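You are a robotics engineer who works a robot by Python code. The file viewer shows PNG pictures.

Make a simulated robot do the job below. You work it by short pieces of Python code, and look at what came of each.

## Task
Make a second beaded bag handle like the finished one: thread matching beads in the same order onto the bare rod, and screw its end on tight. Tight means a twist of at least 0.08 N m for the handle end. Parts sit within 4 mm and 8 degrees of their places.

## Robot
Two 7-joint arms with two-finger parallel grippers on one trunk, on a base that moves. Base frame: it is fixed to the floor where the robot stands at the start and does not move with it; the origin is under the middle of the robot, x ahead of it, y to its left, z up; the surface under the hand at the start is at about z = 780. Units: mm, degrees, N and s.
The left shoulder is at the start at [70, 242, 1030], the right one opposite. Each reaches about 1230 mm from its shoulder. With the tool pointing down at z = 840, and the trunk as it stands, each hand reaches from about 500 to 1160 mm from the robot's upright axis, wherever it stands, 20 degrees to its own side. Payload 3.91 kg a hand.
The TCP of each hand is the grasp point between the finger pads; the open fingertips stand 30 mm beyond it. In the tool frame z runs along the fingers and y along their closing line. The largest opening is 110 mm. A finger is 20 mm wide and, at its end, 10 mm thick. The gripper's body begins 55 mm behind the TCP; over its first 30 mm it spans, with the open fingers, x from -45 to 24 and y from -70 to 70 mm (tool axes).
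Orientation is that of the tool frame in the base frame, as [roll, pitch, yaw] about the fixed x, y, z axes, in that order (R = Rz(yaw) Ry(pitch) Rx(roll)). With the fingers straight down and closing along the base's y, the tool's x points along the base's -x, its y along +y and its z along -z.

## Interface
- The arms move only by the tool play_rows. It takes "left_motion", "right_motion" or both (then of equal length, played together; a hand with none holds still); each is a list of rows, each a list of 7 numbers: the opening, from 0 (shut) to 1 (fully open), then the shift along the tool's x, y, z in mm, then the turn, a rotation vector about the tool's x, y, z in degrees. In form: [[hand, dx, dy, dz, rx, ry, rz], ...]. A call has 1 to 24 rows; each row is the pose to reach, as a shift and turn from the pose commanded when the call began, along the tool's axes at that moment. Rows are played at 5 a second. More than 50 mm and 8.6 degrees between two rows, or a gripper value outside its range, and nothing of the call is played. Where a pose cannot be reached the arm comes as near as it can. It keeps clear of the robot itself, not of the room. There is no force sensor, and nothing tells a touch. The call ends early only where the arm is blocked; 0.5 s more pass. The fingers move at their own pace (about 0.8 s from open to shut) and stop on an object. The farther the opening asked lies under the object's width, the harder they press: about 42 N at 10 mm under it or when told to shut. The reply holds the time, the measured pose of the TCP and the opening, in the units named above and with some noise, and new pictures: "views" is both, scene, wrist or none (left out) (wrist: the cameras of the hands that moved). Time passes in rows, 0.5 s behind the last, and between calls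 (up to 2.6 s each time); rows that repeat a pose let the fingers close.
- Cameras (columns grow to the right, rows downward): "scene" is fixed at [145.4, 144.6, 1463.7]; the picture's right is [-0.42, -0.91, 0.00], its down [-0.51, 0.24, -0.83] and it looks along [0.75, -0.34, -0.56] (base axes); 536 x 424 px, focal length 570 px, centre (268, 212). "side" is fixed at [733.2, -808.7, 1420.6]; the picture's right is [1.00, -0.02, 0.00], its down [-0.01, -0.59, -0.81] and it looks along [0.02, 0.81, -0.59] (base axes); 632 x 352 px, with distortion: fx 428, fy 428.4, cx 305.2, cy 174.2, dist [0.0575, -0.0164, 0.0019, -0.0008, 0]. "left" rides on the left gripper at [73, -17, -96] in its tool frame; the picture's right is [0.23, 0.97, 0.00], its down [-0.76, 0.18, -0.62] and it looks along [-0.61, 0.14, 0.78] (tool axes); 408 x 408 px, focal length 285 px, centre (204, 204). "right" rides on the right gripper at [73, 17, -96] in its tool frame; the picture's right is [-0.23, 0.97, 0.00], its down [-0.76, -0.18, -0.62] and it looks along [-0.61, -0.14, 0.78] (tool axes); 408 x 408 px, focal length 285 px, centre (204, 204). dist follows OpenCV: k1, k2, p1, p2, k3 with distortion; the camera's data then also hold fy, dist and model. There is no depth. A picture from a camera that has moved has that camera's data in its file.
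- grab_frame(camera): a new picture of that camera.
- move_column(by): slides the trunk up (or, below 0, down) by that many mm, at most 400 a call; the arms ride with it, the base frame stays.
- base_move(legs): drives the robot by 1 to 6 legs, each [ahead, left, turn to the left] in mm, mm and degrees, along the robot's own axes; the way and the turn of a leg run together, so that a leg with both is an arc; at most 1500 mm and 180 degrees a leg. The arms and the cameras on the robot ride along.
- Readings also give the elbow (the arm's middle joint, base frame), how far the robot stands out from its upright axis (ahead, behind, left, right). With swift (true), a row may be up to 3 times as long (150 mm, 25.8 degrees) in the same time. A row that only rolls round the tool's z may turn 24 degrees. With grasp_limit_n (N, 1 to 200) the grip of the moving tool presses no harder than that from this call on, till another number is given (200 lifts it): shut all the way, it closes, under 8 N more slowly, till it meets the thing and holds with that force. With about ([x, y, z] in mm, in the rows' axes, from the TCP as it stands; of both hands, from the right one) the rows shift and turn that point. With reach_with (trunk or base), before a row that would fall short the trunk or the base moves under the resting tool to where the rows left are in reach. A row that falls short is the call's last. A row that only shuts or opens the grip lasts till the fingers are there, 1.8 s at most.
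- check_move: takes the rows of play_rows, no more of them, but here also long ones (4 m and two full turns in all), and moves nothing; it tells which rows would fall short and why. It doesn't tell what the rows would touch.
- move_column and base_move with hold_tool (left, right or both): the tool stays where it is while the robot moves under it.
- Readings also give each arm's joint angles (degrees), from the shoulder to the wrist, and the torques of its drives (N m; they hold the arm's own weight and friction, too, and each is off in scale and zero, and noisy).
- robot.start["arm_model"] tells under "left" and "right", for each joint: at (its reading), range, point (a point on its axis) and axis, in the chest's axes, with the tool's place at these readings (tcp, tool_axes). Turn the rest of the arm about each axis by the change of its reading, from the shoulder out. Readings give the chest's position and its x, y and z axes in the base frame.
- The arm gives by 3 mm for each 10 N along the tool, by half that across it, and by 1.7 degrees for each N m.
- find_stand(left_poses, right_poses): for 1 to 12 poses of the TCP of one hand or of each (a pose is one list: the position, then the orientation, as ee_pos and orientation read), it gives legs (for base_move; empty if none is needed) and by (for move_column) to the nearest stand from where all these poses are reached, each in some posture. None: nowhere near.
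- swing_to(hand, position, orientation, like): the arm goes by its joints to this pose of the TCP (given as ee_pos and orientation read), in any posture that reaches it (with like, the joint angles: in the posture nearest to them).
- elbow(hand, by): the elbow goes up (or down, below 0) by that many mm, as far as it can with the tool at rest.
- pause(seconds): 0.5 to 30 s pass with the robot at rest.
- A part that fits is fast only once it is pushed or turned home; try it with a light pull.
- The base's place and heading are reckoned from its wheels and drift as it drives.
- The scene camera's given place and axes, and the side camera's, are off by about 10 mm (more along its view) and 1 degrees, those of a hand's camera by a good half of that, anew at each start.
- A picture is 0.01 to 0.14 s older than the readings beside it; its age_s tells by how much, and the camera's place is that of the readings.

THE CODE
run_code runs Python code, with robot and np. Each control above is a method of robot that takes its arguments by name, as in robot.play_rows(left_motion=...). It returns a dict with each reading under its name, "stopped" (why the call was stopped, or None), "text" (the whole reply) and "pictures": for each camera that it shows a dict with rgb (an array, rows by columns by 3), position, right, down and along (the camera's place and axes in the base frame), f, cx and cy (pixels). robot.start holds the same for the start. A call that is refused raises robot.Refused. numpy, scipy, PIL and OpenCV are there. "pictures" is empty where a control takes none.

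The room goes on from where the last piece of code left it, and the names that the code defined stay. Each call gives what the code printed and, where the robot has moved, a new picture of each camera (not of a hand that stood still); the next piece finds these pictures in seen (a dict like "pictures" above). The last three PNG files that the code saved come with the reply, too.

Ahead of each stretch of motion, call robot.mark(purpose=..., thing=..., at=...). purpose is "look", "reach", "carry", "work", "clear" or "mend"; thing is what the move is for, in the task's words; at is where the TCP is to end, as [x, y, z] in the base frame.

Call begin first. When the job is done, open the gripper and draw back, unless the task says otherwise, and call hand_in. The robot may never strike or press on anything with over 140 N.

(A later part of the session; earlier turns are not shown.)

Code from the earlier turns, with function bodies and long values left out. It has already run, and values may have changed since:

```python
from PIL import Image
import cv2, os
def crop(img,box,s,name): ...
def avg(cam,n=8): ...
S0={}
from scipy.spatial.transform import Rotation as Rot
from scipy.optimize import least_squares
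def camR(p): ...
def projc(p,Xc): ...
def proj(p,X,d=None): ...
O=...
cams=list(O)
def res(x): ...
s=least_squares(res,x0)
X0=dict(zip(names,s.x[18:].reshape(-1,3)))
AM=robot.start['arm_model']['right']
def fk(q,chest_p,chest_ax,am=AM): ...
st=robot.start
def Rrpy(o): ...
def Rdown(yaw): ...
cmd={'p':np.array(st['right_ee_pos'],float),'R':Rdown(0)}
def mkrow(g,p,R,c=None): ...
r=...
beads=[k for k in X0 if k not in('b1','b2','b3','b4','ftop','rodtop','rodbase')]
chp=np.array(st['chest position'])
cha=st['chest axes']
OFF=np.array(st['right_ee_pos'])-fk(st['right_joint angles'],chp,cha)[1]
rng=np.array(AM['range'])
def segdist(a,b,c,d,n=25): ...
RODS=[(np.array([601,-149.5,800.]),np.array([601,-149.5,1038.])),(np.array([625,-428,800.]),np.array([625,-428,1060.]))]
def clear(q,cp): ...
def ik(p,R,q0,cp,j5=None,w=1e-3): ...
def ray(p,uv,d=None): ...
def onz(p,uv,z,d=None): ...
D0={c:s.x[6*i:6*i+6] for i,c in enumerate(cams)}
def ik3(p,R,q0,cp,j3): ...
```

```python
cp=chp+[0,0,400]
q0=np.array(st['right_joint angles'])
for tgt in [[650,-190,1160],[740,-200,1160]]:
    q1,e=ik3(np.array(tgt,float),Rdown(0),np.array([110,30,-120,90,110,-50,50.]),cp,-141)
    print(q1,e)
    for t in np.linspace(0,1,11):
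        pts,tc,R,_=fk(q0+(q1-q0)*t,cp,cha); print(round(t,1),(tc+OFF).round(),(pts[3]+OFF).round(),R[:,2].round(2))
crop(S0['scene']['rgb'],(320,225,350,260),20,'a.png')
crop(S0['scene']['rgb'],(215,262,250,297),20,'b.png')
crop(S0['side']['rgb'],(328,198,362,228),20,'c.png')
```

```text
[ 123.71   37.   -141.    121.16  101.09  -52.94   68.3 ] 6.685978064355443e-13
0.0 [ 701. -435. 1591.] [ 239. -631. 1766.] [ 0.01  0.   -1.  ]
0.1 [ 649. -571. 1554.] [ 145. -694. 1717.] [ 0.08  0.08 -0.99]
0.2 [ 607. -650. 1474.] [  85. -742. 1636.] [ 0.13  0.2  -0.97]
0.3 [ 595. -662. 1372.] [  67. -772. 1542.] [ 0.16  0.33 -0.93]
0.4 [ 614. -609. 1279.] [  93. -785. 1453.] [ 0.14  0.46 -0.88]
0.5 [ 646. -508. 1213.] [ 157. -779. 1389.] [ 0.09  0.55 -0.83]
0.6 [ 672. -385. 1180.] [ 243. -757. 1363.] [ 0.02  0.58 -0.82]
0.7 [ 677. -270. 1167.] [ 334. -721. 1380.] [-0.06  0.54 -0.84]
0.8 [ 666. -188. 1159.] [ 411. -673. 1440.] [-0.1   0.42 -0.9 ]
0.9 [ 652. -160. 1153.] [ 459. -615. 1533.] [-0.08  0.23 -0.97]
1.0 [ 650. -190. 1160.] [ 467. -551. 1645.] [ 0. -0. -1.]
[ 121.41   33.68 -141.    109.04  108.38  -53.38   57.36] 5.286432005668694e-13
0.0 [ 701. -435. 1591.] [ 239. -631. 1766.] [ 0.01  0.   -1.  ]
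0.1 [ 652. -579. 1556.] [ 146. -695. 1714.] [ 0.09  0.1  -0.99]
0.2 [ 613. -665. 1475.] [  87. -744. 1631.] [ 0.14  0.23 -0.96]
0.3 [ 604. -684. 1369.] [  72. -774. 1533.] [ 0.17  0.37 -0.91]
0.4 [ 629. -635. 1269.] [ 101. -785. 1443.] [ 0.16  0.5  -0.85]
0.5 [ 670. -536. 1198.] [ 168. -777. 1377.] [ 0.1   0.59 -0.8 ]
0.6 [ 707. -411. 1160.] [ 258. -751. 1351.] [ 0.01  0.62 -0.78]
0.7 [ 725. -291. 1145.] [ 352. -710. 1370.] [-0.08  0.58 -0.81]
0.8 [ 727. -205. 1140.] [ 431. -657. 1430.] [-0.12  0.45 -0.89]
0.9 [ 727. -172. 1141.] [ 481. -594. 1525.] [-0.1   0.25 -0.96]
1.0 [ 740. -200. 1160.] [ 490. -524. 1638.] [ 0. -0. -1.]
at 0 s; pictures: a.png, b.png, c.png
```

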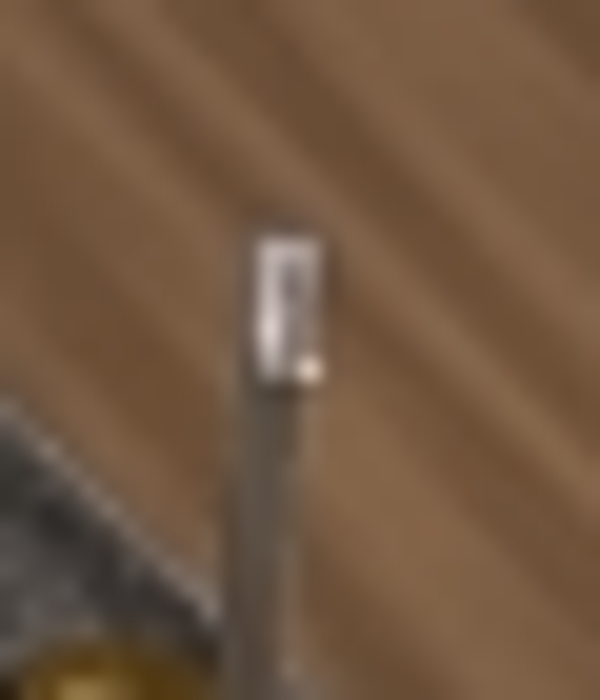

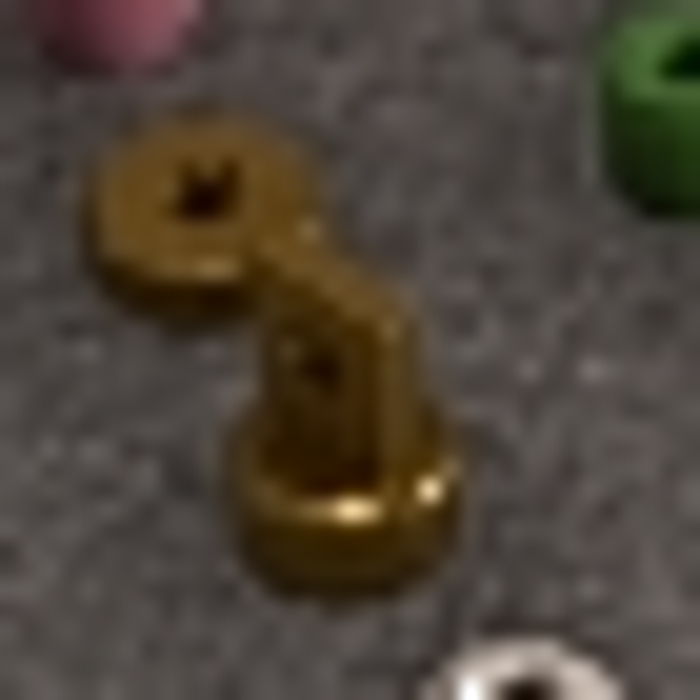

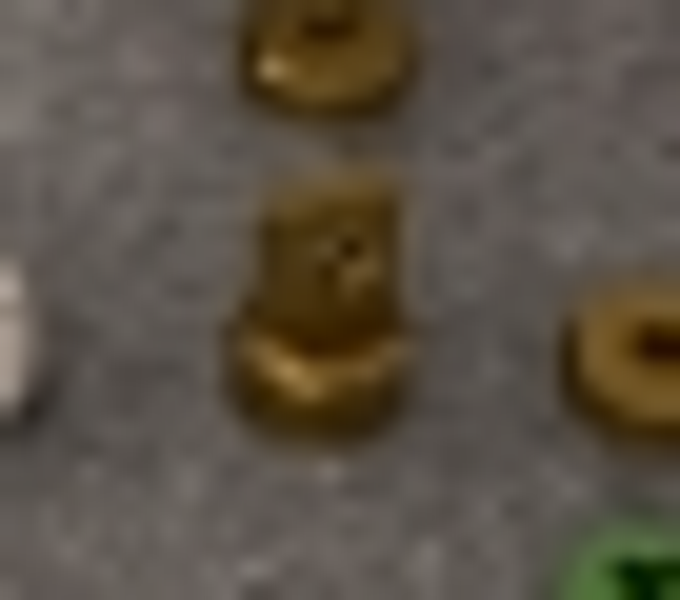

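```python
robot.mark(purpose="reach",thing="first bead (brown barrel)",at=[645,-190,1165])
r=robot.move_column(by=400)
print(r['text'])
q1,e=ik3(np.array([645,-190,1165.]),Rdown(0),np.array([110,30,-120,90,110,-50,50.]),cp,-141)
try:
    r=robot.swing_to(hand='right',position=[645,-190,1165],orientation=[180,0,180],like=[float(v) for v in q1])
    print(r['text'])
except robot.Refused as ex: print('refused',ex)
```

```text
time: 5.4
left_ee_pos: [622.0, 158.6, 1516.4]
left_orientation: [179.9, -0.1, 179.9]
left_finger_gap: 109.7
left_joint angles: [96.0, 43.4, -63.3, 116.3, -71.5, 115.1, -102.0]
left_joint torques: [43.53, -4.53, 19.15, -3.53, 0.18, -0.17, 0.47]
left_elbow: [482.1, 589.4, 1492.4]
right_ee_pos: [701.4, -435.1, 1592.5]
right_orientation: [179.9, -0.1, -180.0]
right_finger_gap: 110.1
right_joint angles: [-19.7, 132.1, 31.0, 98.1, 129.3, -88.6, 26.6]
right_joint torques: [28.94, 25.66, 16.9, -12.09, 0.05, 0.03, -0.04]
right_elbow: [227.1, -632.8, 1775.7]
trunk travel left (down, up): [-875.0, 65.0]
robot x, y, heading: [-2.9, 0.4, -0.1]
stands out: [754.0, 270.0, 681.0, 732.0]
chest position: [12.8, -0.4, 1429.2]
chest axes: [[1.0, 0.0, -0.0086], [0.0, 1.0, 0.0011], [0.0086, -0.0011, 1.0]]
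time: 15.7
left_ee_pos: [621.6, 160.4, 1518.4]
left_orientation: [179.9, -0.1, 179.9]
left_finger_gap: 109.7
left_joint angles: [96.1, 43.4, -63.1, 116.4, -71.2, 115.3, -101.8]
left_joint torques: [43.0, -3.81, 18.86, -3.73, 0.11, -0.24, 0.51]
left_elbow: [482.1, 589.4, 1492.4]
right_ee_pos: [645.1, -189.8, 1165.3]
right_orientation: [180.0, 0.2, 179.9]
right_finger_gap: 110.1
right_joint angles: [120.9, 40.6, -136.1, 122.3, 97.5, -57.5, 70.4]
right_joint torques: [38.67, -8.44, 15.73, -4.26, -0.11, 0.09, -0.1]
right_elbow: [451.6, -577.4, 1624.7]
trunk travel left (down, up): [-875.0, 65.0]
robot x, y, heading: [-2.9, 0.4, -0.1]
stands out: [704.0, 270.0, 682.0, 672.0]
chest position: [13.7, -0.3, 1428.2]
chest axes: [[1.0, 0.0, -0.0095], [0.0, 1.0, 0.0001], [0.0095, -0.0001, 1.0]]
at 16 s; pictures: scene, right, left, side
```

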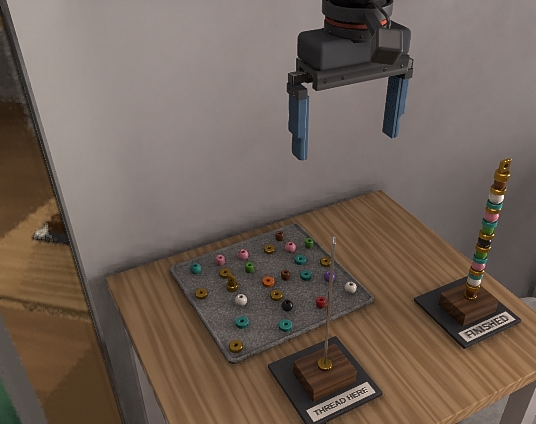

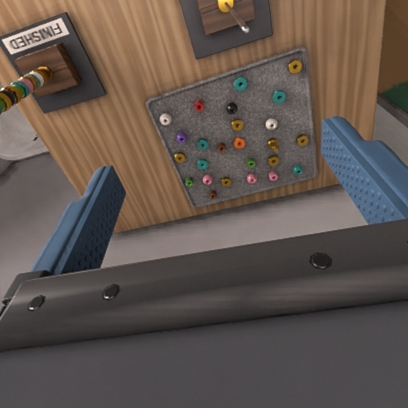

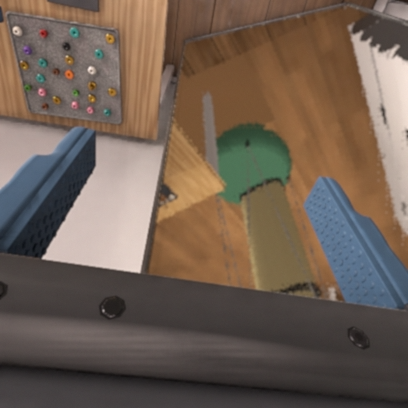

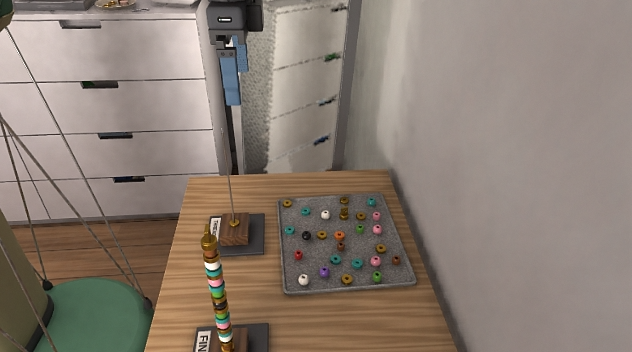

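```python
last=r
S1={}
for c in ['right','scene','side']:
    S1[c],fr=avg(c,8)
print({k:v for k,v in S1['right'].items() if k!='rgb'})
print(seen['right']['position'], r['right_ee_pos'])
crop(S1['right']['rgb'],(140,40,325,215),7,'a.png')
crop(S1['right']['rgb'],(205,0,265,45),16,'b.png')
crop(S1['scene']['rgb'],(270,60,430,180),7,'c.png')
```

```text
{'position': array([ 571.7, -174.1, 1260.8]), 'right': array([0.23, 0.97, 0.  ]), 'down': array([ 0.76, -0.18,  0.63]), 'along': array([ 0.61, -0.14, -0.78]), 'f': 284.8, 'cx': 204.0, 'cy': 204.0, 'age_s': 0.035}
[ 571.7 -174.1 1260.8] [645.1, -189.8, 1165.3]
at 16 s; pictures: a.png, b.png, c.png
```

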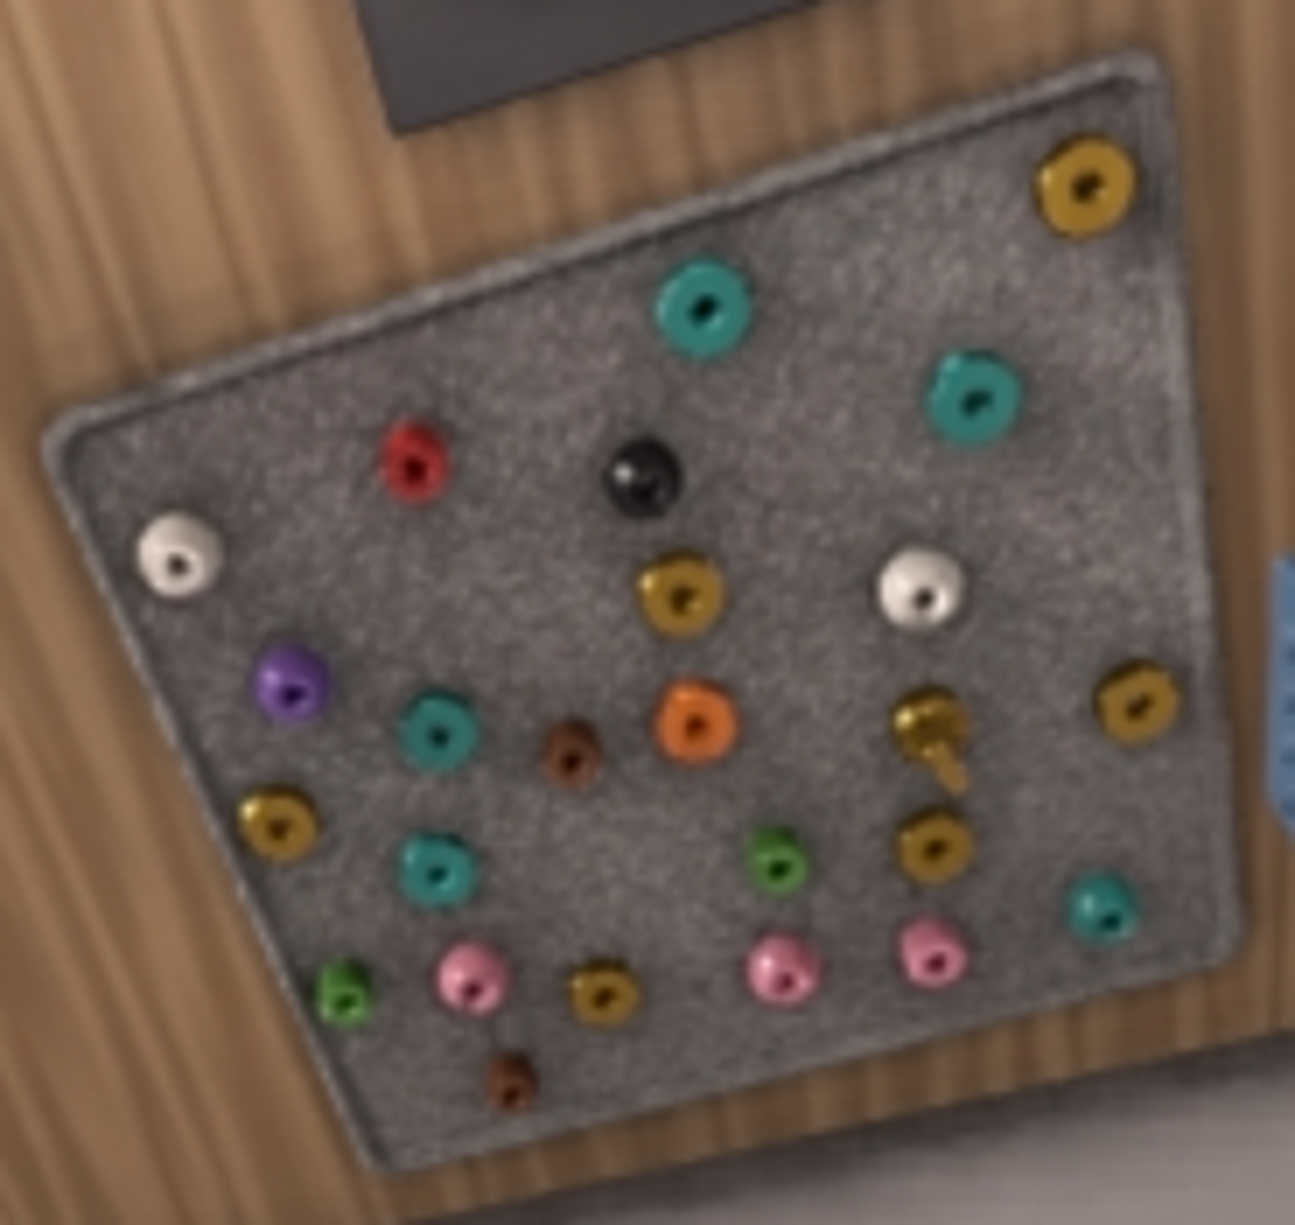

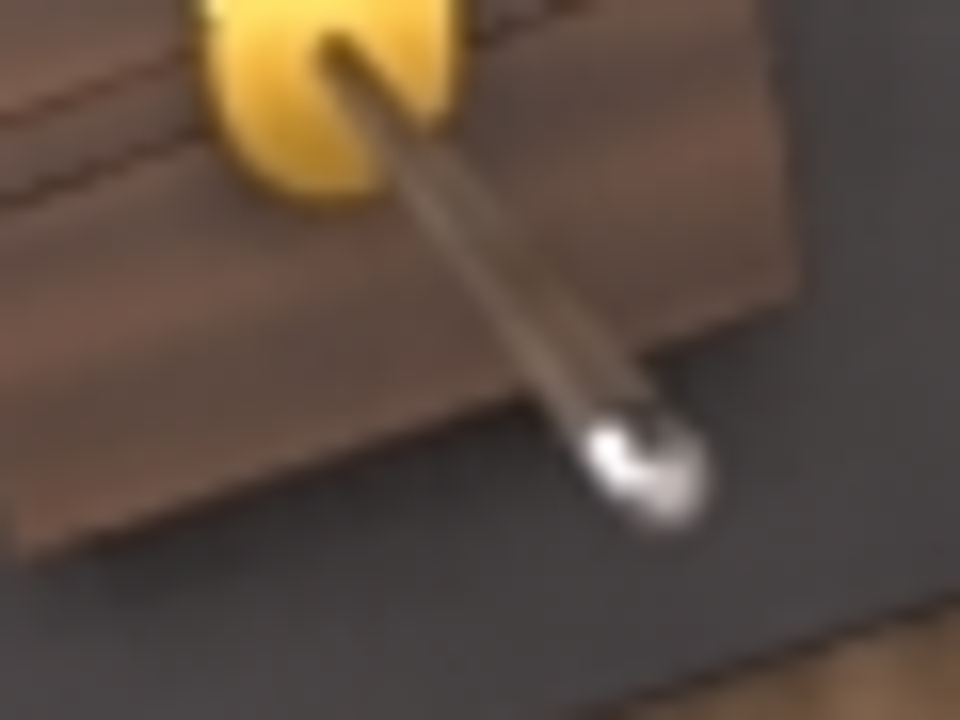

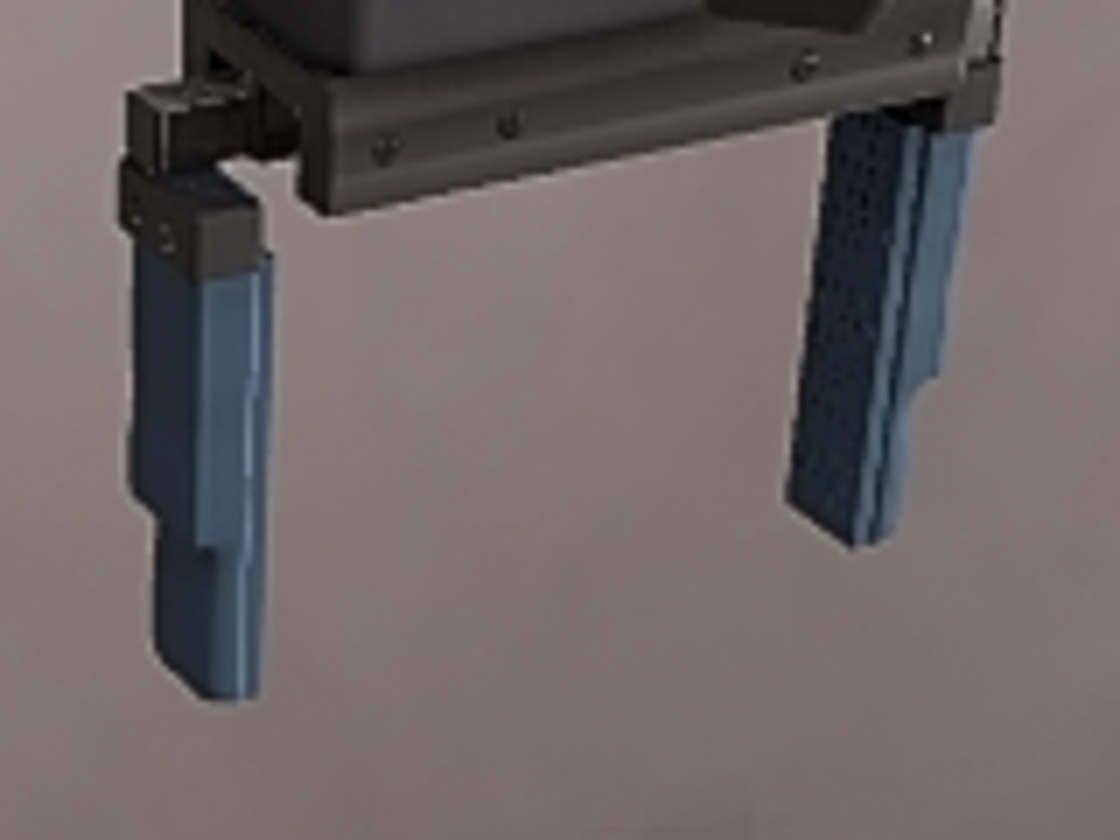

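```python
def overlay(img,box,s,name,pts=(),polys=(),gamma=1.0):
    im=Image.fromarray((255*(img/255.)**gamma).astype(np.uint8)).crop(box); im=np.array(im.resize((int(im.width*s),int(im.height*s)),Image.BICUBIC))
    for p in pts:
        u,v=(np.array(p)-box[:2])*s
        cv2.drawMarker(im,(int(u),int(v)),(255,0,0),cv2.MARKER_CROSS,10,1)
    for pl in polys:
        cv2.polylines(im,[(((np.array(pl)-box[:2])*s-0.5)*16).astype(np.int32)],True,(0,255,255),1,cv2.LINE_AA,4)
    if name: Image.fromarray(im).save(name)
    return im
Rt=Rrpy(last['right_orientation']); pt=np.array(last['right_ee_pos'])
print('cam in tool',Rt.T@(S1['right']['position']-pt)); print((Rt.T@camR(S1['right'])).round(4).tolist())
Rt0=Rrpy(st['right_orientation']); print(Rt0.T@(S0['right']['position']-np.array(st['right_ee_pos'])),(Rt0.T@camR(S0['right'])).round(4).tolist())
F=np.array([[sx*10,sy*55,30] for sx in(1,-1) for sy in (1,-1)])
uv=proj(S1['right'],F@Rt.T+pt); print(uv)
overlay(S1['right']['rgb'],(70,150,140,230),12,'a.png',uv)
overlay(S1['right']['rgb'],(305,105,375,185),12,'b.png',uv)
overlay(S1['side']['rgb'],(205,25,260,115),12,'c.png',proj(S1['side'],F@Rt.T+pt,D0['side']))
```

```text
cam in tool [ 73.09  15.57 -95.76]
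[[-0.227, -0.7611, -0.6076], [0.9739, -0.177, -0.1422], [0.0007, -0.6241, 0.7814]]
[ 73.6   14.77 -95.47] [[-0.2279, -0.7617, -0.6066], [0.9737, -0.1784, -0.1418], [-0.0002, -0.6229, 0.7823]]
[[318.82 122.61]
 [ 98.51 169.09]
 [318.1  159.8 ]
 [114.72 199.07]]
at 16 s; pictures: a.png, b.png, c.png
```

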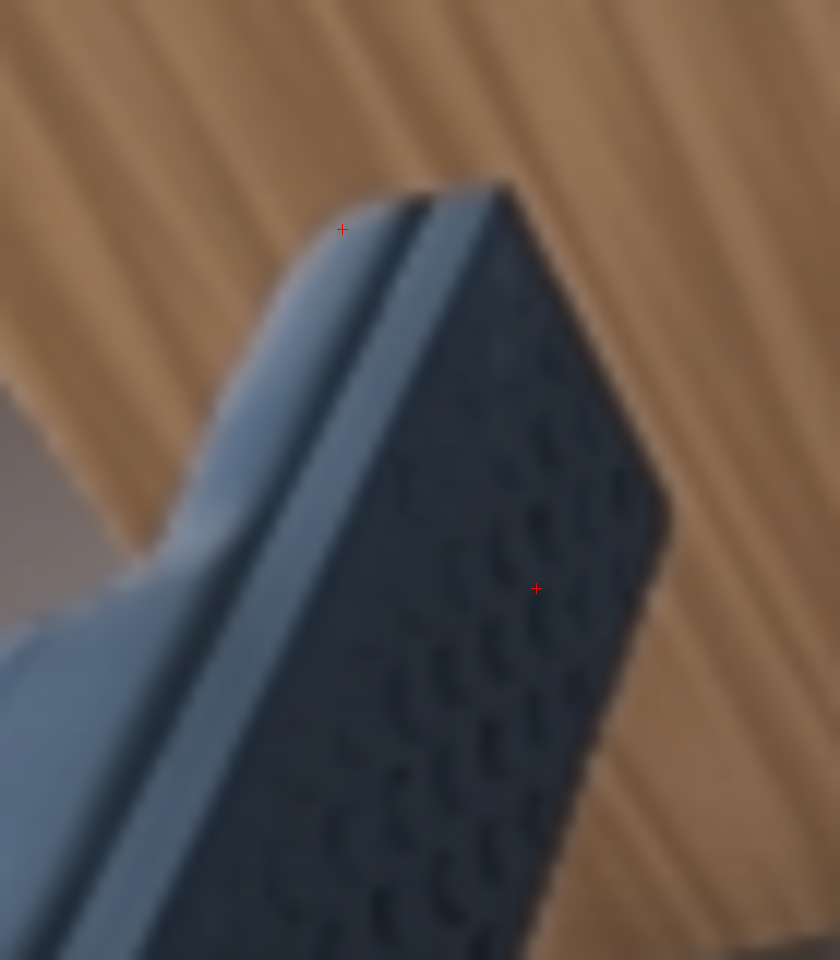

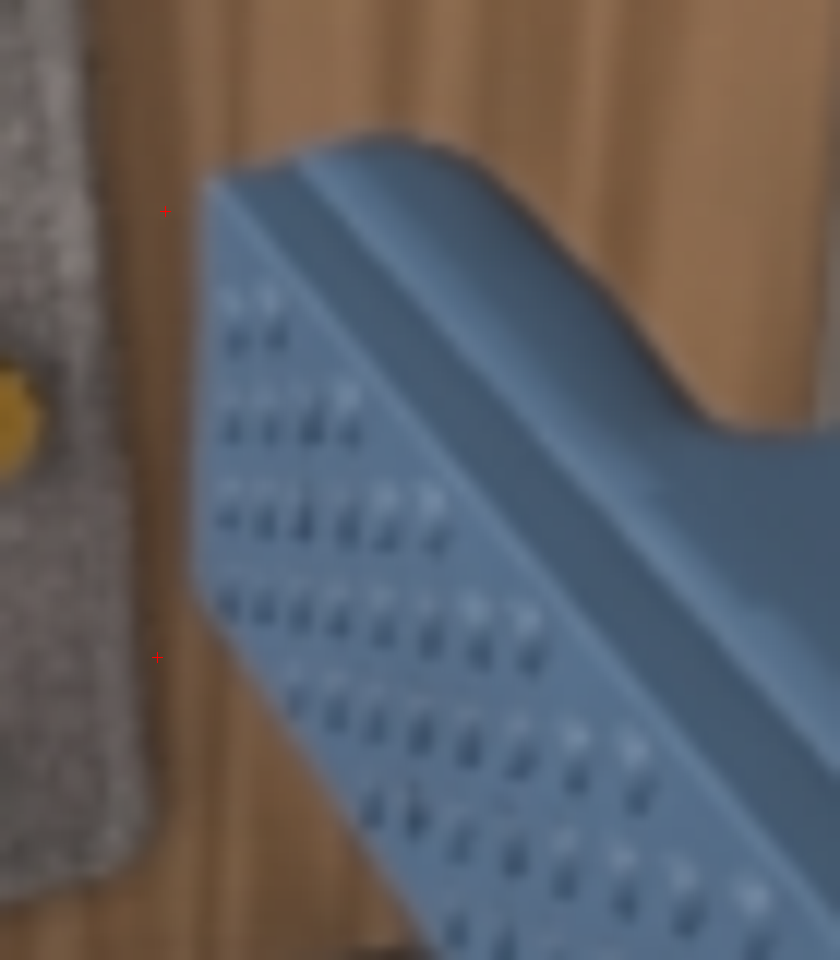

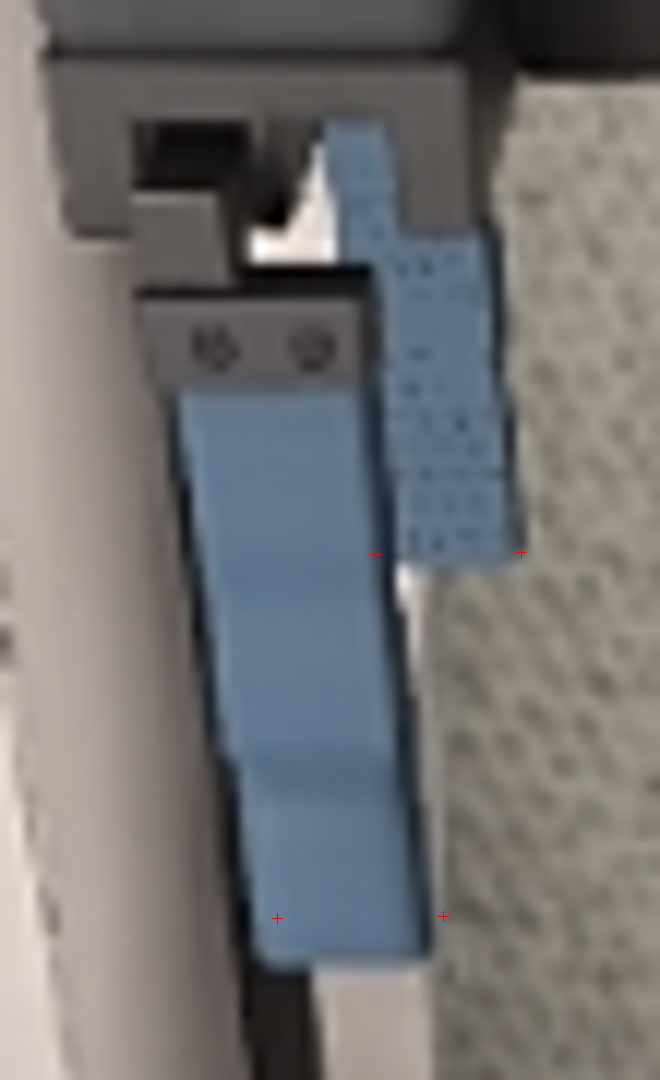

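```python
r1=dict(goldF=(1086,186),tealD=(704,308),tealC=(976,401),red=(414,467),black=(645,488),whiteA=(177,564),goldE=(683,595),whiteB=(924,597),purple=(292,692),tealB=(438,735),brownB=(571,760),orange=(696,725),goldD=(1139,705),goldB=(278,827),tealA=(436,873),greenB=(779,866),goldC=(935,848),tealround=(1110,919),pinkbarrel=(936,961),pinkA=(786,980),goldA=(603,996),pinkB=(472,987),greenA=(344,1000),brownA=(512,1092))
def samp(img,uv):
    uv=np.asarray(uv,np.float32); sh=uv.shape[:-1]
    m=(uv.reshape(-1,1,2)-0.5).astype(np.float32)
    from scipy.ndimage import map_coordinates
    f=img.astype(float)
    if f.ndim==2: return map_coordinates(f,[m[:,0,1],m[:,0,0]],order=3,mode='nearest').reshape(sh)
    return np.stack([map_coordinates(f[...,c],[m[:,0,1],m[:,0,0]],order=3,mode='nearest') for c in range(3)],-1).reshape(sh+(3,))
def refine_hole(img,uv,rad):
    g=img.astype(float).max(2); uv=np.array(uv,float)
    a=np.linspace(-rad,rad,25); G=np.stack(np.meshgrid(a,a),-1); m=np.linalg.norm(G,axis=2)<=rad
    for it in range(3):
        v=samp(g,uv+G); lo=v[m].min(); hi=np.percentile(v[m],75)
        w=np.clip((lo+0.6*(hi-lo))-v,0,None)*m
        uv=uv+(G*w[...,None]).sum((0,1))/w.sum()
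    return uv
V=[]  # views: dict(cam,pic,obs,tool)
def addview(cam,pic,obs,rad=None,tobs=None,hand=None,sig=0.3):
    o={}
    for k,uv in obs.items():
        uv=np.array(uv,float)
        if rad and k in beads and k not in('black','cap'):
            u2=refine_hole(pic['rgb'],uv,rad)
            if np.linalg.norm(u2-uv)<0.8: uv=u2
        o[k]=uv
    V.append(dict(cam=cam,pic=pic,obs=o,tobs=tobs or {},hand=hand,sig=sig))
HP=[]  # hand poses (given camera pose of right hand camera)
HP.append(S0['right']); HP.append(S1['right'])
o=dict(O['scene']); o['rodtop']=(320+290/20,225+250/20)
addview('scene',S0['scene'],o,2.2)
addview('side',S0['side'],O['side'],2.0)
FC={'n-':(70+507/12,150+183/12),'f-':(70+672/12,150+520/12),'n+':(305+205/12,105+177/12),'f+':(305+193/12,105+590/12)}
addview('right',S0['right'],O['right'],3.0,hand=0)
o={k:(140+u/7,40+v/7) for k,(u,v) in r1.items()}; o['rodtop']=(205+668/16,485/16); o['rodbase']=(205+335/16,55/16)
o['b1']=(205+800/16,297/16); o['b2']=(205+22/16,562/16)
addview('right',S1['right'],o,3.0,tobs={k:(v,110.1) for k,v in FC.items()},hand=1)
addview('scene',S1['scene'],{},tobs={'f-':((270+787/7,60+497/7),110.1),'n-':((270+853/7,60+548/7),110.1),'n+':((270+258/7,60+697/7),110.1)},hand=1,sig=0.5)
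addview('side',S1['side'],{},tobs={'f+':((205+520/12,25+566/12),110.1)},hand=1,sig=0.5)
# nominal camera-in-tool as used by the given camera poses
CT=np.array([73.3,15.2,-95.6]); RCT=camR(dict(right=[-0.2274,0.9738,0.0],down=[-0.7614,-0.1777,-0.6235],along=[-0.6071,-0.142,0.7818]))
def hand_from_cam(p,e=None):
    R=camR(p)@RCT.T; t=np.array(p['position'])-R@CT
    if e is not None: t=t+e[:3]; R=Rot.from_rotvec(np.radians(e[3:])).as_matrix()@R
    return t,R
def wproj(Xt,d):  # tool coords -> wrist pixels
    C=CT+RCT@d[:3]; R=RCT@Rot.from_rotvec(np.radians(d[3:6])).as_matrix()
    return projc(S1['right'],(np.atleast_2d(Xt)-C)@R)
def kind(k):
    for a in ['pinkbarrel','tealround','gold','teal','pink','white','green','brown','black']:
        if k.startswith(a): return a
    return k
def bundle(sigp=0.3,sigr=0.08,verbose=True,init=None):
    names=sorted({k for v in V for k in v['obs']}); cams=['scene','side','right']; nh=len(HP)
    def unpack(x):
        D={c:x[6*i:6*i+6] for i,c in enumerate(cams)}; E=x[18:18+6*nh].reshape(-1,6); fw,fz=x[18+6*nh:20+6*nh]
        return D,E,fw,fz,dict(zip(names,x[20+6*nh:].reshape(-1,3)))
    def res(x,rep=False):
        D,E,fw,fz,X=unpack(x); r=[]
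        for iv,v in enumerate(V):
            ks=list(v['obs']); Pw=[X[k] for k in ks]; uv=[v['obs'][k] for k in ks]
            if v['hand'] is not None: t,R=hand_from_cam(HP[v['hand']],E[v['hand']])
            for k,(u,g) in v['tobs'].items():
                Pw.append(t+R@np.array([fw if k[0]=='n' else -fw,g/2 if k[1]=='+' else -g/2,fz])); uv.append(u); ks.append(k)
            Pw=np.array(Pw)
            e=(wproj((Pw-t)@R,D['right']) if v['cam']=='right' else proj(v['pic'],Pw,D[v['cam']]))-np.array(uv)
            sg=np.array([v['sig']*(3 if k in('b1','b2','b3','b4','cap','ftop','black','rodbase') else 1) for k in ks])
            if rep: print(iv,v['cam'],'rms',np.sqrt((e**2).mean()).round(2),[(k,ee.round(1).tolist()) for k,ee in zip(ks,e) if np.linalg.norm(ee)>0.7])
            r+=list((e/sg[:,None]).ravel())
        for c in cams: r+=list(D[c]/((0.6 if c=='right' else 1)*np.array([7,7,12,.7,.7,.7])))
        r+=list((E/np.array([sigp]*3+[sigr]*3)).ravel())+[(fw-10)/0.5,(fz-30)/0.7]
        for kd in ['gold','teal','pink','white','green','brown']:
            z=np.array([X[k][2] for k in names if kind(k)==kd]); r+=list((z-z.mean())/0.3)
        r+=list((X['rodtop']-X['rodbase'])[:2]/0.7)
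        return np.array(r)
    x0=np.r_[np.zeros(18+6*nh),10,30,np.array([X0.get(k,[750,-150,800]) for k in names]).ravel()]
    s=least_squares(res,x0,loss='soft_l1',f_scale=2,x_scale='jac')
    if verbose: res(s.x,True)
    cov=np.linalg.inv(s.jac.T@s.jac); sd=unpack(np.sqrt(np.diag(cov)))
    return unpack(s.x),sd
(D,E,fw,fz,X),sd=bundle()
print(D,E,fw,fz); print(sd[0])
for k in X: print(k,X[k],sd[4][k])
```

```text
0 scene rms 0.15 []
1 side rms 0.18 []
2 right rms 0.14 []
3 right rms 0.17 []
4 scene rms 0.52 [('n+', [1.2, -0.1])]
5 side rms 0.61 [('f+', [-0.8, -0.4])]
{'scene': array([ 5.84,  1.01, 22.75, -0.91, -0.15,  0.66]), 'side': array([ 1.18,  1.22,  0.76, -0.32,  0.13,  0.02]), 'right': array([-5.21,  3.13, -7.48, -0.24,  0.3 ,  0.32])} [[ 0.03  0.15  0.1   0.13 -0.03  0.01]
 [-0.04 -0.13 -0.09 -0.14  0.02 -0.04]] 9.701590150213907 30.053514263166612
{'scene': array([1.95, 1.76, 2.94, 0.14, 0.17, 0.12]), 'side': array([2.36, 2.43, 2.82, 0.17, 0.18, 0.15]), 'right': array([0.49, 0.61, 0.59, 0.16, 0.16, 0.08])}
b1 [ 631.24 -119.89  812.96] [1.29 1.29 2.54]
b2 [ 635.45 -189.31  811.07] [1.32 1.24 2.52]
b3 [ 579.74 -192.13  811.66] [1.56 1.48 2.5 ]
b4 [ 575.87 -121.66  813.03] [1.63 1.53 2.6 ]
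black [ 752.01 -171.23  801.58] [1.51 1.32 2.49]
brownA [ 924.09 -240.64  798.65] [1.91 1.23 2.13]
brownB [ 820.71 -202.08  798.68] [1.46 1.09 2.1 ]
cap [ 836.86 -108.99  813.67] [2.28 1.88 2.74]
ftop [ 627.29 -430.92 1063.55] [1.3  1.62 1.48]
goldA [ 900.44 -207.98  792.63] [1.83 1.23 2.11]
goldB [ 824.52 -283.85  792.64] [1.49 1.03 2.09]
goldC [ 873.41 -110.63  792.73] [1.75 1.36 2.11]
goldD [842.69 -55.58 792.71] [1.66 1.48 2.11]
goldE [ 784.95 -166.98  792.75] [1.37 1.12 2.09]
goldF [711.6  -64.51 792.76] [1.18 1.28 2.09]
greenA [ 880.4  -280.47  798.9 ] [1.69 1.1  2.12]
greenB [ 865.38 -153.41  798.93] [1.65 1.25 2.12]
orange [ 821.25 -168.86  792.38] [1.5  1.16 2.13]
pinkA [ 901.64 -156.4   800.54] [1.79 1.29 2.14]
pinkB [ 883.86 -243.5   800.52] [1.73 1.17 2.14]
pinkbarrel [ 905.93 -114.34  799.92] [1.84 1.4  2.26]
purple [ 783.92 -267.72  800.87] [1.36 1.01 2.12]
red [ 735.71 -223.85  798.82] [1.22 0.96 2.01]
rodbase [ 605.07 -155.8   820.05] [0.82 0.8  2.39]
rodtop [ 605.07 -155.86 1041.41] [0.47 0.48 1.07]
tealA [ 848.9  -245.39  792.77] [1.6  1.09 2.07]
tealB [ 807.88 -235.04  792.78] [1.44 1.04 2.06]
tealC [753.03 -91.86 792.79] [1.31 1.25 2.06]
tealD [ 717.91 -151.15  792.75] [1.2  1.08 2.05]
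tealround [902.38 -66.44 800.95] [1.89 1.51 2.23]
whiteA [ 744.52 -285.67  800.7 ] [1.22 0.93 2.01]
whiteB [ 796.11 -108.58  800.69] [1.45 1.25 2.03]
at 16 s; pictures: none, as the robot has not moved
```

```python
from math import comb
DIA=dict(gold=21,teal=21,orange=21,pink=18.5,white=18.5,black=17.5,purple=18.5,tealround=18.5,green=14.5,brown=14.5,red=15,pinkbarrel=15,cap=21)
onmat=set(beads)
def finger_clear(k,yaw,g,present=None,c=None):
    present=onmat if present is None else present
    R=Rdown(yaw)[:2,:2]; best=99; c=X[k][:2] if c is None else c
    for j in present:
        if j==k: continue
        d=np.abs(R.T@(X[j][:2]-c)); th=15 if j=='cap' else 10.5
        dx=max(d[0]-10,0); dy=max(d[1]-(g/2+th),g/2-d[1],0)
        best=min(best,np.hypot(dx,dy)-DIA[kind(j)]/2)
    return best
def boxes(g): return [((-11,11),(g/2,g/2+16),(-55,30)),((-11,11),(-g/2-16,-g/2),(-55,30)),((-45,26),(-72,72),(-85,-55)),((-55,55),(-72,72),(-250,-85)),((40,112),(-15,48),(-160,-80))]
def rod_clear(p,R,g,skip_fingers=False):
    out=[]
    for c,top,rad in[(X['rodtop'],X['rodtop'][2],2),(X['ftop'],1068,11)]:
        z=np.linspace(800,top,60); Pw=np.c_[np.tile(c[:2],(60,1)),z]; Q=(Pw-p)@R; m=1e9
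        for b in boxes(g)[2 if skip_fingers else 0:]:
            b=np.array(b); m=min(m,np.linalg.norm(np.maximum(np.maximum(b[:,0]-Q,Q-b[:,1]),0),axis=1).min()-rad)
        out.append(m)
    return out
ORDER=['brownB','goldE','whiteB','tealB','goldF','pinkA','tealC','greenB','goldC','black','goldD','greenA','tealA','pinkB','goldA','tealD','whiteA','goldB','brownA']
pres=set(beads)
for k in ORDER:
    g=DIA[kind(k)]+8
    print(k,[(y,round(finger_clear(k,y,g,pres)),round(min(rod_clear(np.r_[X[k][:2],818],Rdown(y),g)))) for y in(-60,-45,-30,-15,0,15,30,45,60)])
    pres.discard(k)
def bez(Pc,n=400):
    Pc=np.array(Pc,float); m=len(Pc)-1; t=np.linspace(0,1,n)[:,None]
    return sum(comb(m,i)*t**i*(1-t)**(m-i)*Pc[i] for i in range(m+1))
def sstep(x): x=np.clip(x,0,1); return x*x*(3-2*x)
def yaw_of(R): return (np.degrees(np.arctan2(-R[1,0],-R[0,0])))
cmd=dict(p=np.array([645,-190,1165.]),R=Rdown(0),yaw=0.,g=110.)
def plan(Pc,yaw1,g1,ywin=(0.1,0.9),gwin=(0.0,0.7),vmax=42,nmin=2,hold_g=None):
    path=bez([cmd['p']]+list(Pc)); sl=np.r_[0,np.cumsum(np.linalg.norm(np.diff(path,axis=0),axis=1))]; L=max(sl[-1],1e-6)
    for N in range(nmin,25):
        tt=np.arange(N+1)/N; a=0.3
        tf=np.linspace(0,1,401); vv=np.minimum(sstep(tf/a),sstep((1-tf)/a)); ss=np.cumsum(vv); ss=(ss-ss[0])/(ss[-1]-ss[0]); f=np.interp(tt,tf,ss)
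        Pp=np.stack([np.interp(f*L,sl,path[:,i]) for i in range(3)],1); Pp[-1]=path[-1]
        Y=cmd['yaw']+(yaw1-cmd['yaw'])*sstep((f-ywin[0])/(ywin[1]-ywin[0]))
        if np.linalg.norm(np.diff(Pp,axis=0),axis=1).max()<=vmax and np.abs(np.diff(Y)).max()<=8.3: break
    G=cmd['g']+(g1-cmd['g'])*sstep((f-gwin[0])/(gwin[1]-gwin[0]))
    return [(G[i],Pp[i],Y[i]) for i in range(1,N+1)]
LOG=[]
def play(tr,views='none',**kw):
    global last
    rows=[mkrow(np.clip(g/110,0,1),p,Rdown(y)) for g,p,y in tr]
    r=robot.play_rows(right_motion=rows,views=views,**kw); last=r
    g,p,y=tr[-1]; cmd.update(p=np.array(p,float),R=Rdown(y),yaw=float(y),g=float(g))
    LOG.append((dict(cmd),{k:v for k,v in r.items() if k!='pictures'}))
    q=r['right_joint angles']
    print(f"t={r['time']} n={len(tr)} cmd={cmd['p'].round(2)} y={y:.1f} err={(np.array(r['right_ee_pos'])-cmd['p']).round(1)} rot={np.degrees(Rot.from_matrix(Rrpy(r['right_orientation'])@cmd['R'].T).as_rotvec()).round(2)} gap={r['right_finger_gap']} q={q} stopped={r['stopped']}")
    if r['stopped'] or 'short' in r['text']: print(r['text']); raise RuntimeError('stopped')
    return r
def check(tr,gap=None):
    c=np.array([rod_clear(p,Rdown(y),g if gap is None else gap) for g,p,y in tr])
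    rr=robot.check_move(right_motion=[mkrow(np.clip(g/110,0,1),p,Rdown(y)) for g,p,y in tr])
    print('rows',len(tr),'clear',c.min(0).round(),rr['text'][:200]); return c.min(0)
```

```text
brownB [(-60, 3, 128), (-45, 1, 126), (-30, -1, 109), (-15, 0, 106), (0, 1, 102), (15, 0, 97), (30, -1, 110), (45, 3, 128), (60, 9, 136)]
goldE [(-60, -2, 88), (-45, 2, 91), (-30, 8, 80), (-15, 12, 66), (0, 16, 66), (15, 14, 58), (30, 10, 62), (45, 4, 85), (60, -1, 91)]
whiteB [(-60, 2, 115), (-45, 9, 105), (-30, 15, 106), (-15, 19, 98), (0, 23, 83), (15, 17, 83), (30, 12, 75), (45, 8, 76), (60, 2, 95)]
tealB [(-60, 4, 130), (-45, 6, 112), (-30, 6, 103), (-15, 4, 102), (0, 7, 94), (15, 12, 101), (30, 10, 122), (45, 6, 129), (60, 5, 137)]
goldF [(-60, 24, 64), (-45, 28, 66), (-30, 31, 58), (-15, 27, 48), (0, 21, 53), (15, 15, 46), (30, 12, 26), (45, 13, 26), (60, 14, 18)]
pinkA [(-60, 5, 205), (-45, 11, 205), (-30, 9, 195), (-15, 10, 183), (0, 11, 183), (15, 9, 175), (30, 11, 174), (45, 7, 187), (60, 3, 205)]
tealC [(-60, 32, 86), (-45, 32, 76), (-30, 33, 69), (-15, 32, 75), (0, 32, 59), (15, 35, 46), (30, 40, 46), (45, 45, 38), (60, 44, 49)]
greenB [(-60, 13, 169), (-45, 10, 169), (-30, 9, 160), (-15, 11, 147), (0, 11, 146), (15, 9, 139), (30, 11, 138), (45, 15, 151), (60, 15, 169)]
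goldC [(-60, -1, 185), (-45, 7, 180), (-30, 12, 183), (-15, 16, 165), (0, 17, 157), (15, 13, 157), (30, 9, 149), (45, 3, 153), (60, -3, 171)]
black [(-60, 14, 55), (-45, 18, 61), (-30, 22, 49), (-15, 18, 33), (0, 14, 33), (15, 8, 24), (30, 4, 38), (45, 5, 55), (60, 6, 61)]
goldD [(-60, 23, 182), (-45, 16, 170), (-30, 12, 165), (-15, 13, 168), (0, 13, 150), (15, 12, 143), (30, 15, 142), (45, 22, 134), (60, 25, 141)]
greenA [(-60, 11, 207), (-45, 6, 192), (-30, 4, 187), (-15, 6, 184), (0, 6, 178), (15, 4, 172), (30, 5, 171), (45, 9, 164), (60, 13, 163)]
tealA [(-60, -1, 171), (-45, 4, 153), (-30, 10, 145), (-15, 8, 145), (0, 9, 136), (15, 14, 141), (30, 12, 159), (45, 7, 165), (60, 1, 156)]
pinkB [(-60, 5, 202), (-45, 3, 188), (-30, 5, 178), (-15, 4, 178), (0, 3, 169), (15, 6, 171), (30, 12, 186), (45, 13, 191), (60, 9, 185)]
goldA [(-60, 25, 207), (-45, 24, 204), (-30, 20, 189), (-15, 14, 185), (0, 8, 181), (15, 6, 176), (30, 8, 185), (45, 8, 205), (60, 6, 213)]
tealD [(-60, 54, 26), (-45, 48, 22), (-30, 43, 38), (-15, 41, 17), (0, 41, -1), (15, 42, -2), (30, 41, 2), (45, 41, 26), (60, 44, 22)]
whiteA [(-60, 10, 79), (-45, 8, 76), (-30, 10, 72), (-15, 14, 68), (0, 20, 84), (15, 24, 92), (30, 25, 70), (45, 21, 63), (60, 16, 61)]
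goldB [(-60, 15, 153), (-45, 21, 141), (-30, 25, 140), (-15, 25, 132), (0, 21, 132), (15, 16, 128), (30, 10, 122), (45, 8, 120), (60, 9, 113)]
brownA [(-60, 98, 239), (-45, 99, 228), (-30, 97, 217), (-15, 96, 216), (0, 95, 208), (15, 92, 208), (30, 91, 219), (45, 92, 223), (60, 93, 220)]
at 16 s; pictures: none, as the robot has not moved
```

```python
b=X['brownB']
tr=plan([[790,-198,1140],[b[0],b[1],1020],[b[0],b[1],885]],65,23)
check(tr)
robot.mark(purpose="reach",thing="first bead (brown barrel)",at=[float(b[0]),float(b[1]),819.])
r=play(tr); print(r['text'])
```

```text
rows 21 clear [ 98. 168.] every row is in reach
t=20.1 n=21 cmd=[ 820.71 -202.08  885.  ] y=65.0 err=[-0.8  0.1  0.8] rot=[-0.1   0.27 -0.1 ] gap=23.4 q=[86.3, 32.3, -123.9, 85.0, 89.4, -53.8, -10.9] stopped=None
time: 20.1
left_ee_pos: [621.3, 160.9, 1518.5]
left_orientation: [179.9, -0.1, 179.9]
left_finger_gap: 109.7
left_joint angles: [96.3, 43.5, -63.2, 116.6, -71.1, 115.2, -101.6]
left_joint torques: [42.61, -4.45, 18.66, -4.28, 0.02, -0.31, 0.41]
left_elbow: [480.1, 588.5, 1489.8]
right_ee_pos: [819.9, -202.0, 885.8]
right_orientation: [179.8, -0.2, -115.1]
right_finger_gap: 23.4
right_joint angles: [86.3, 32.3, -123.9, 85.0, 89.4, -53.8, -10.9]
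right_joint torques: [50.02, 0.18, 16.79, -3.0, -0.17, 0.06, 0.06]
right_elbow: [541.9, -505.2, 1377.9]
right joints allow a turn about the tool's z of: [190.0, -160.0]
trunk travel left (down, up): [-875.0, 65.0]
robot x, y, heading: [-2.9, 0.4, -0.1]
stands out: [889.0, 270.0, 683.0, 605.0]
chest position: [14.9, 1.1, 1427.7]
chest axes: [[0.9999, 0.0, -0.0104], [0.0, 1.0, -0.0002], [0.0104, 0.0002, 0.9999]]
at 20 s; pictures: scene, right, side
```

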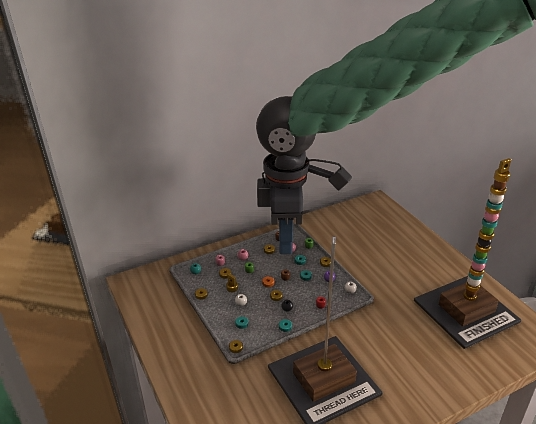

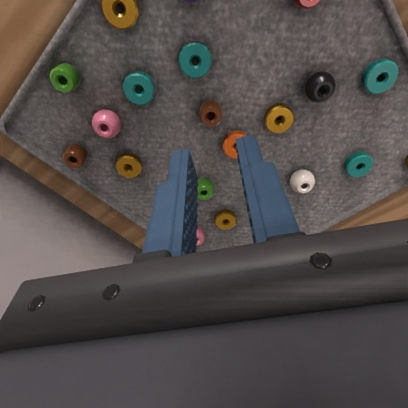

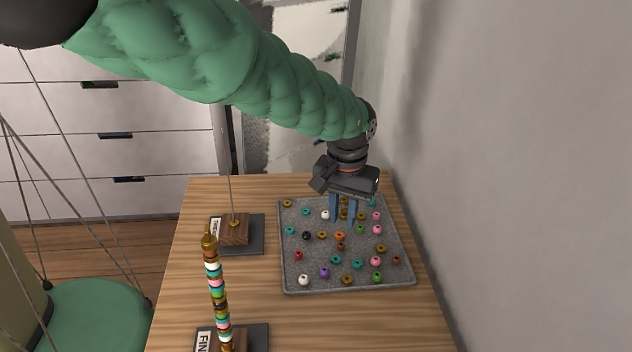

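```python
def wpix(Xw,pic,e=None):
    t,R=hand_from_cam(pic,e); return wproj((np.atleast_2d(Xw)-t)@R,D['right'])
def avg(cam,n=6):
    ps=[robot.grab_frame(camera=cam)['pictures'][cam] for i in range(n)]
    d=dict(ps[-1]); d['rgb']=np.mean([p['rgb'].astype(np.float32) for p in ps],0)
    d['spread']=np.ptp([p['position'] for p in ps],axis=0)
    for k in ['position','right','down','along']:
        d[k]=np.mean([p[k] for p in ps],0)
    return d
W2=avg('right'); print(W2['spread'],hand_from_cam(W2)[0],hand_from_cam(r['pictures']['right'])[0] if 'right' in r['pictures'] else None, hand_from_cam(seen['right'])[0])
pr={k:wpix(X[k],W2)[0] for k in beads}
overlay(W2['rgb'],(30,0,408,250),4,'a.png',pr.values())
overlay(W2['rgb'],(165,35,305,170),9,'b.png',pr.values())
```

```text
[0. 0. 0.] [ 819.46 -202.94  884.42] None [ 819.46 -202.94  884.42]
at 20 s; pictures: a.png, b.png
```

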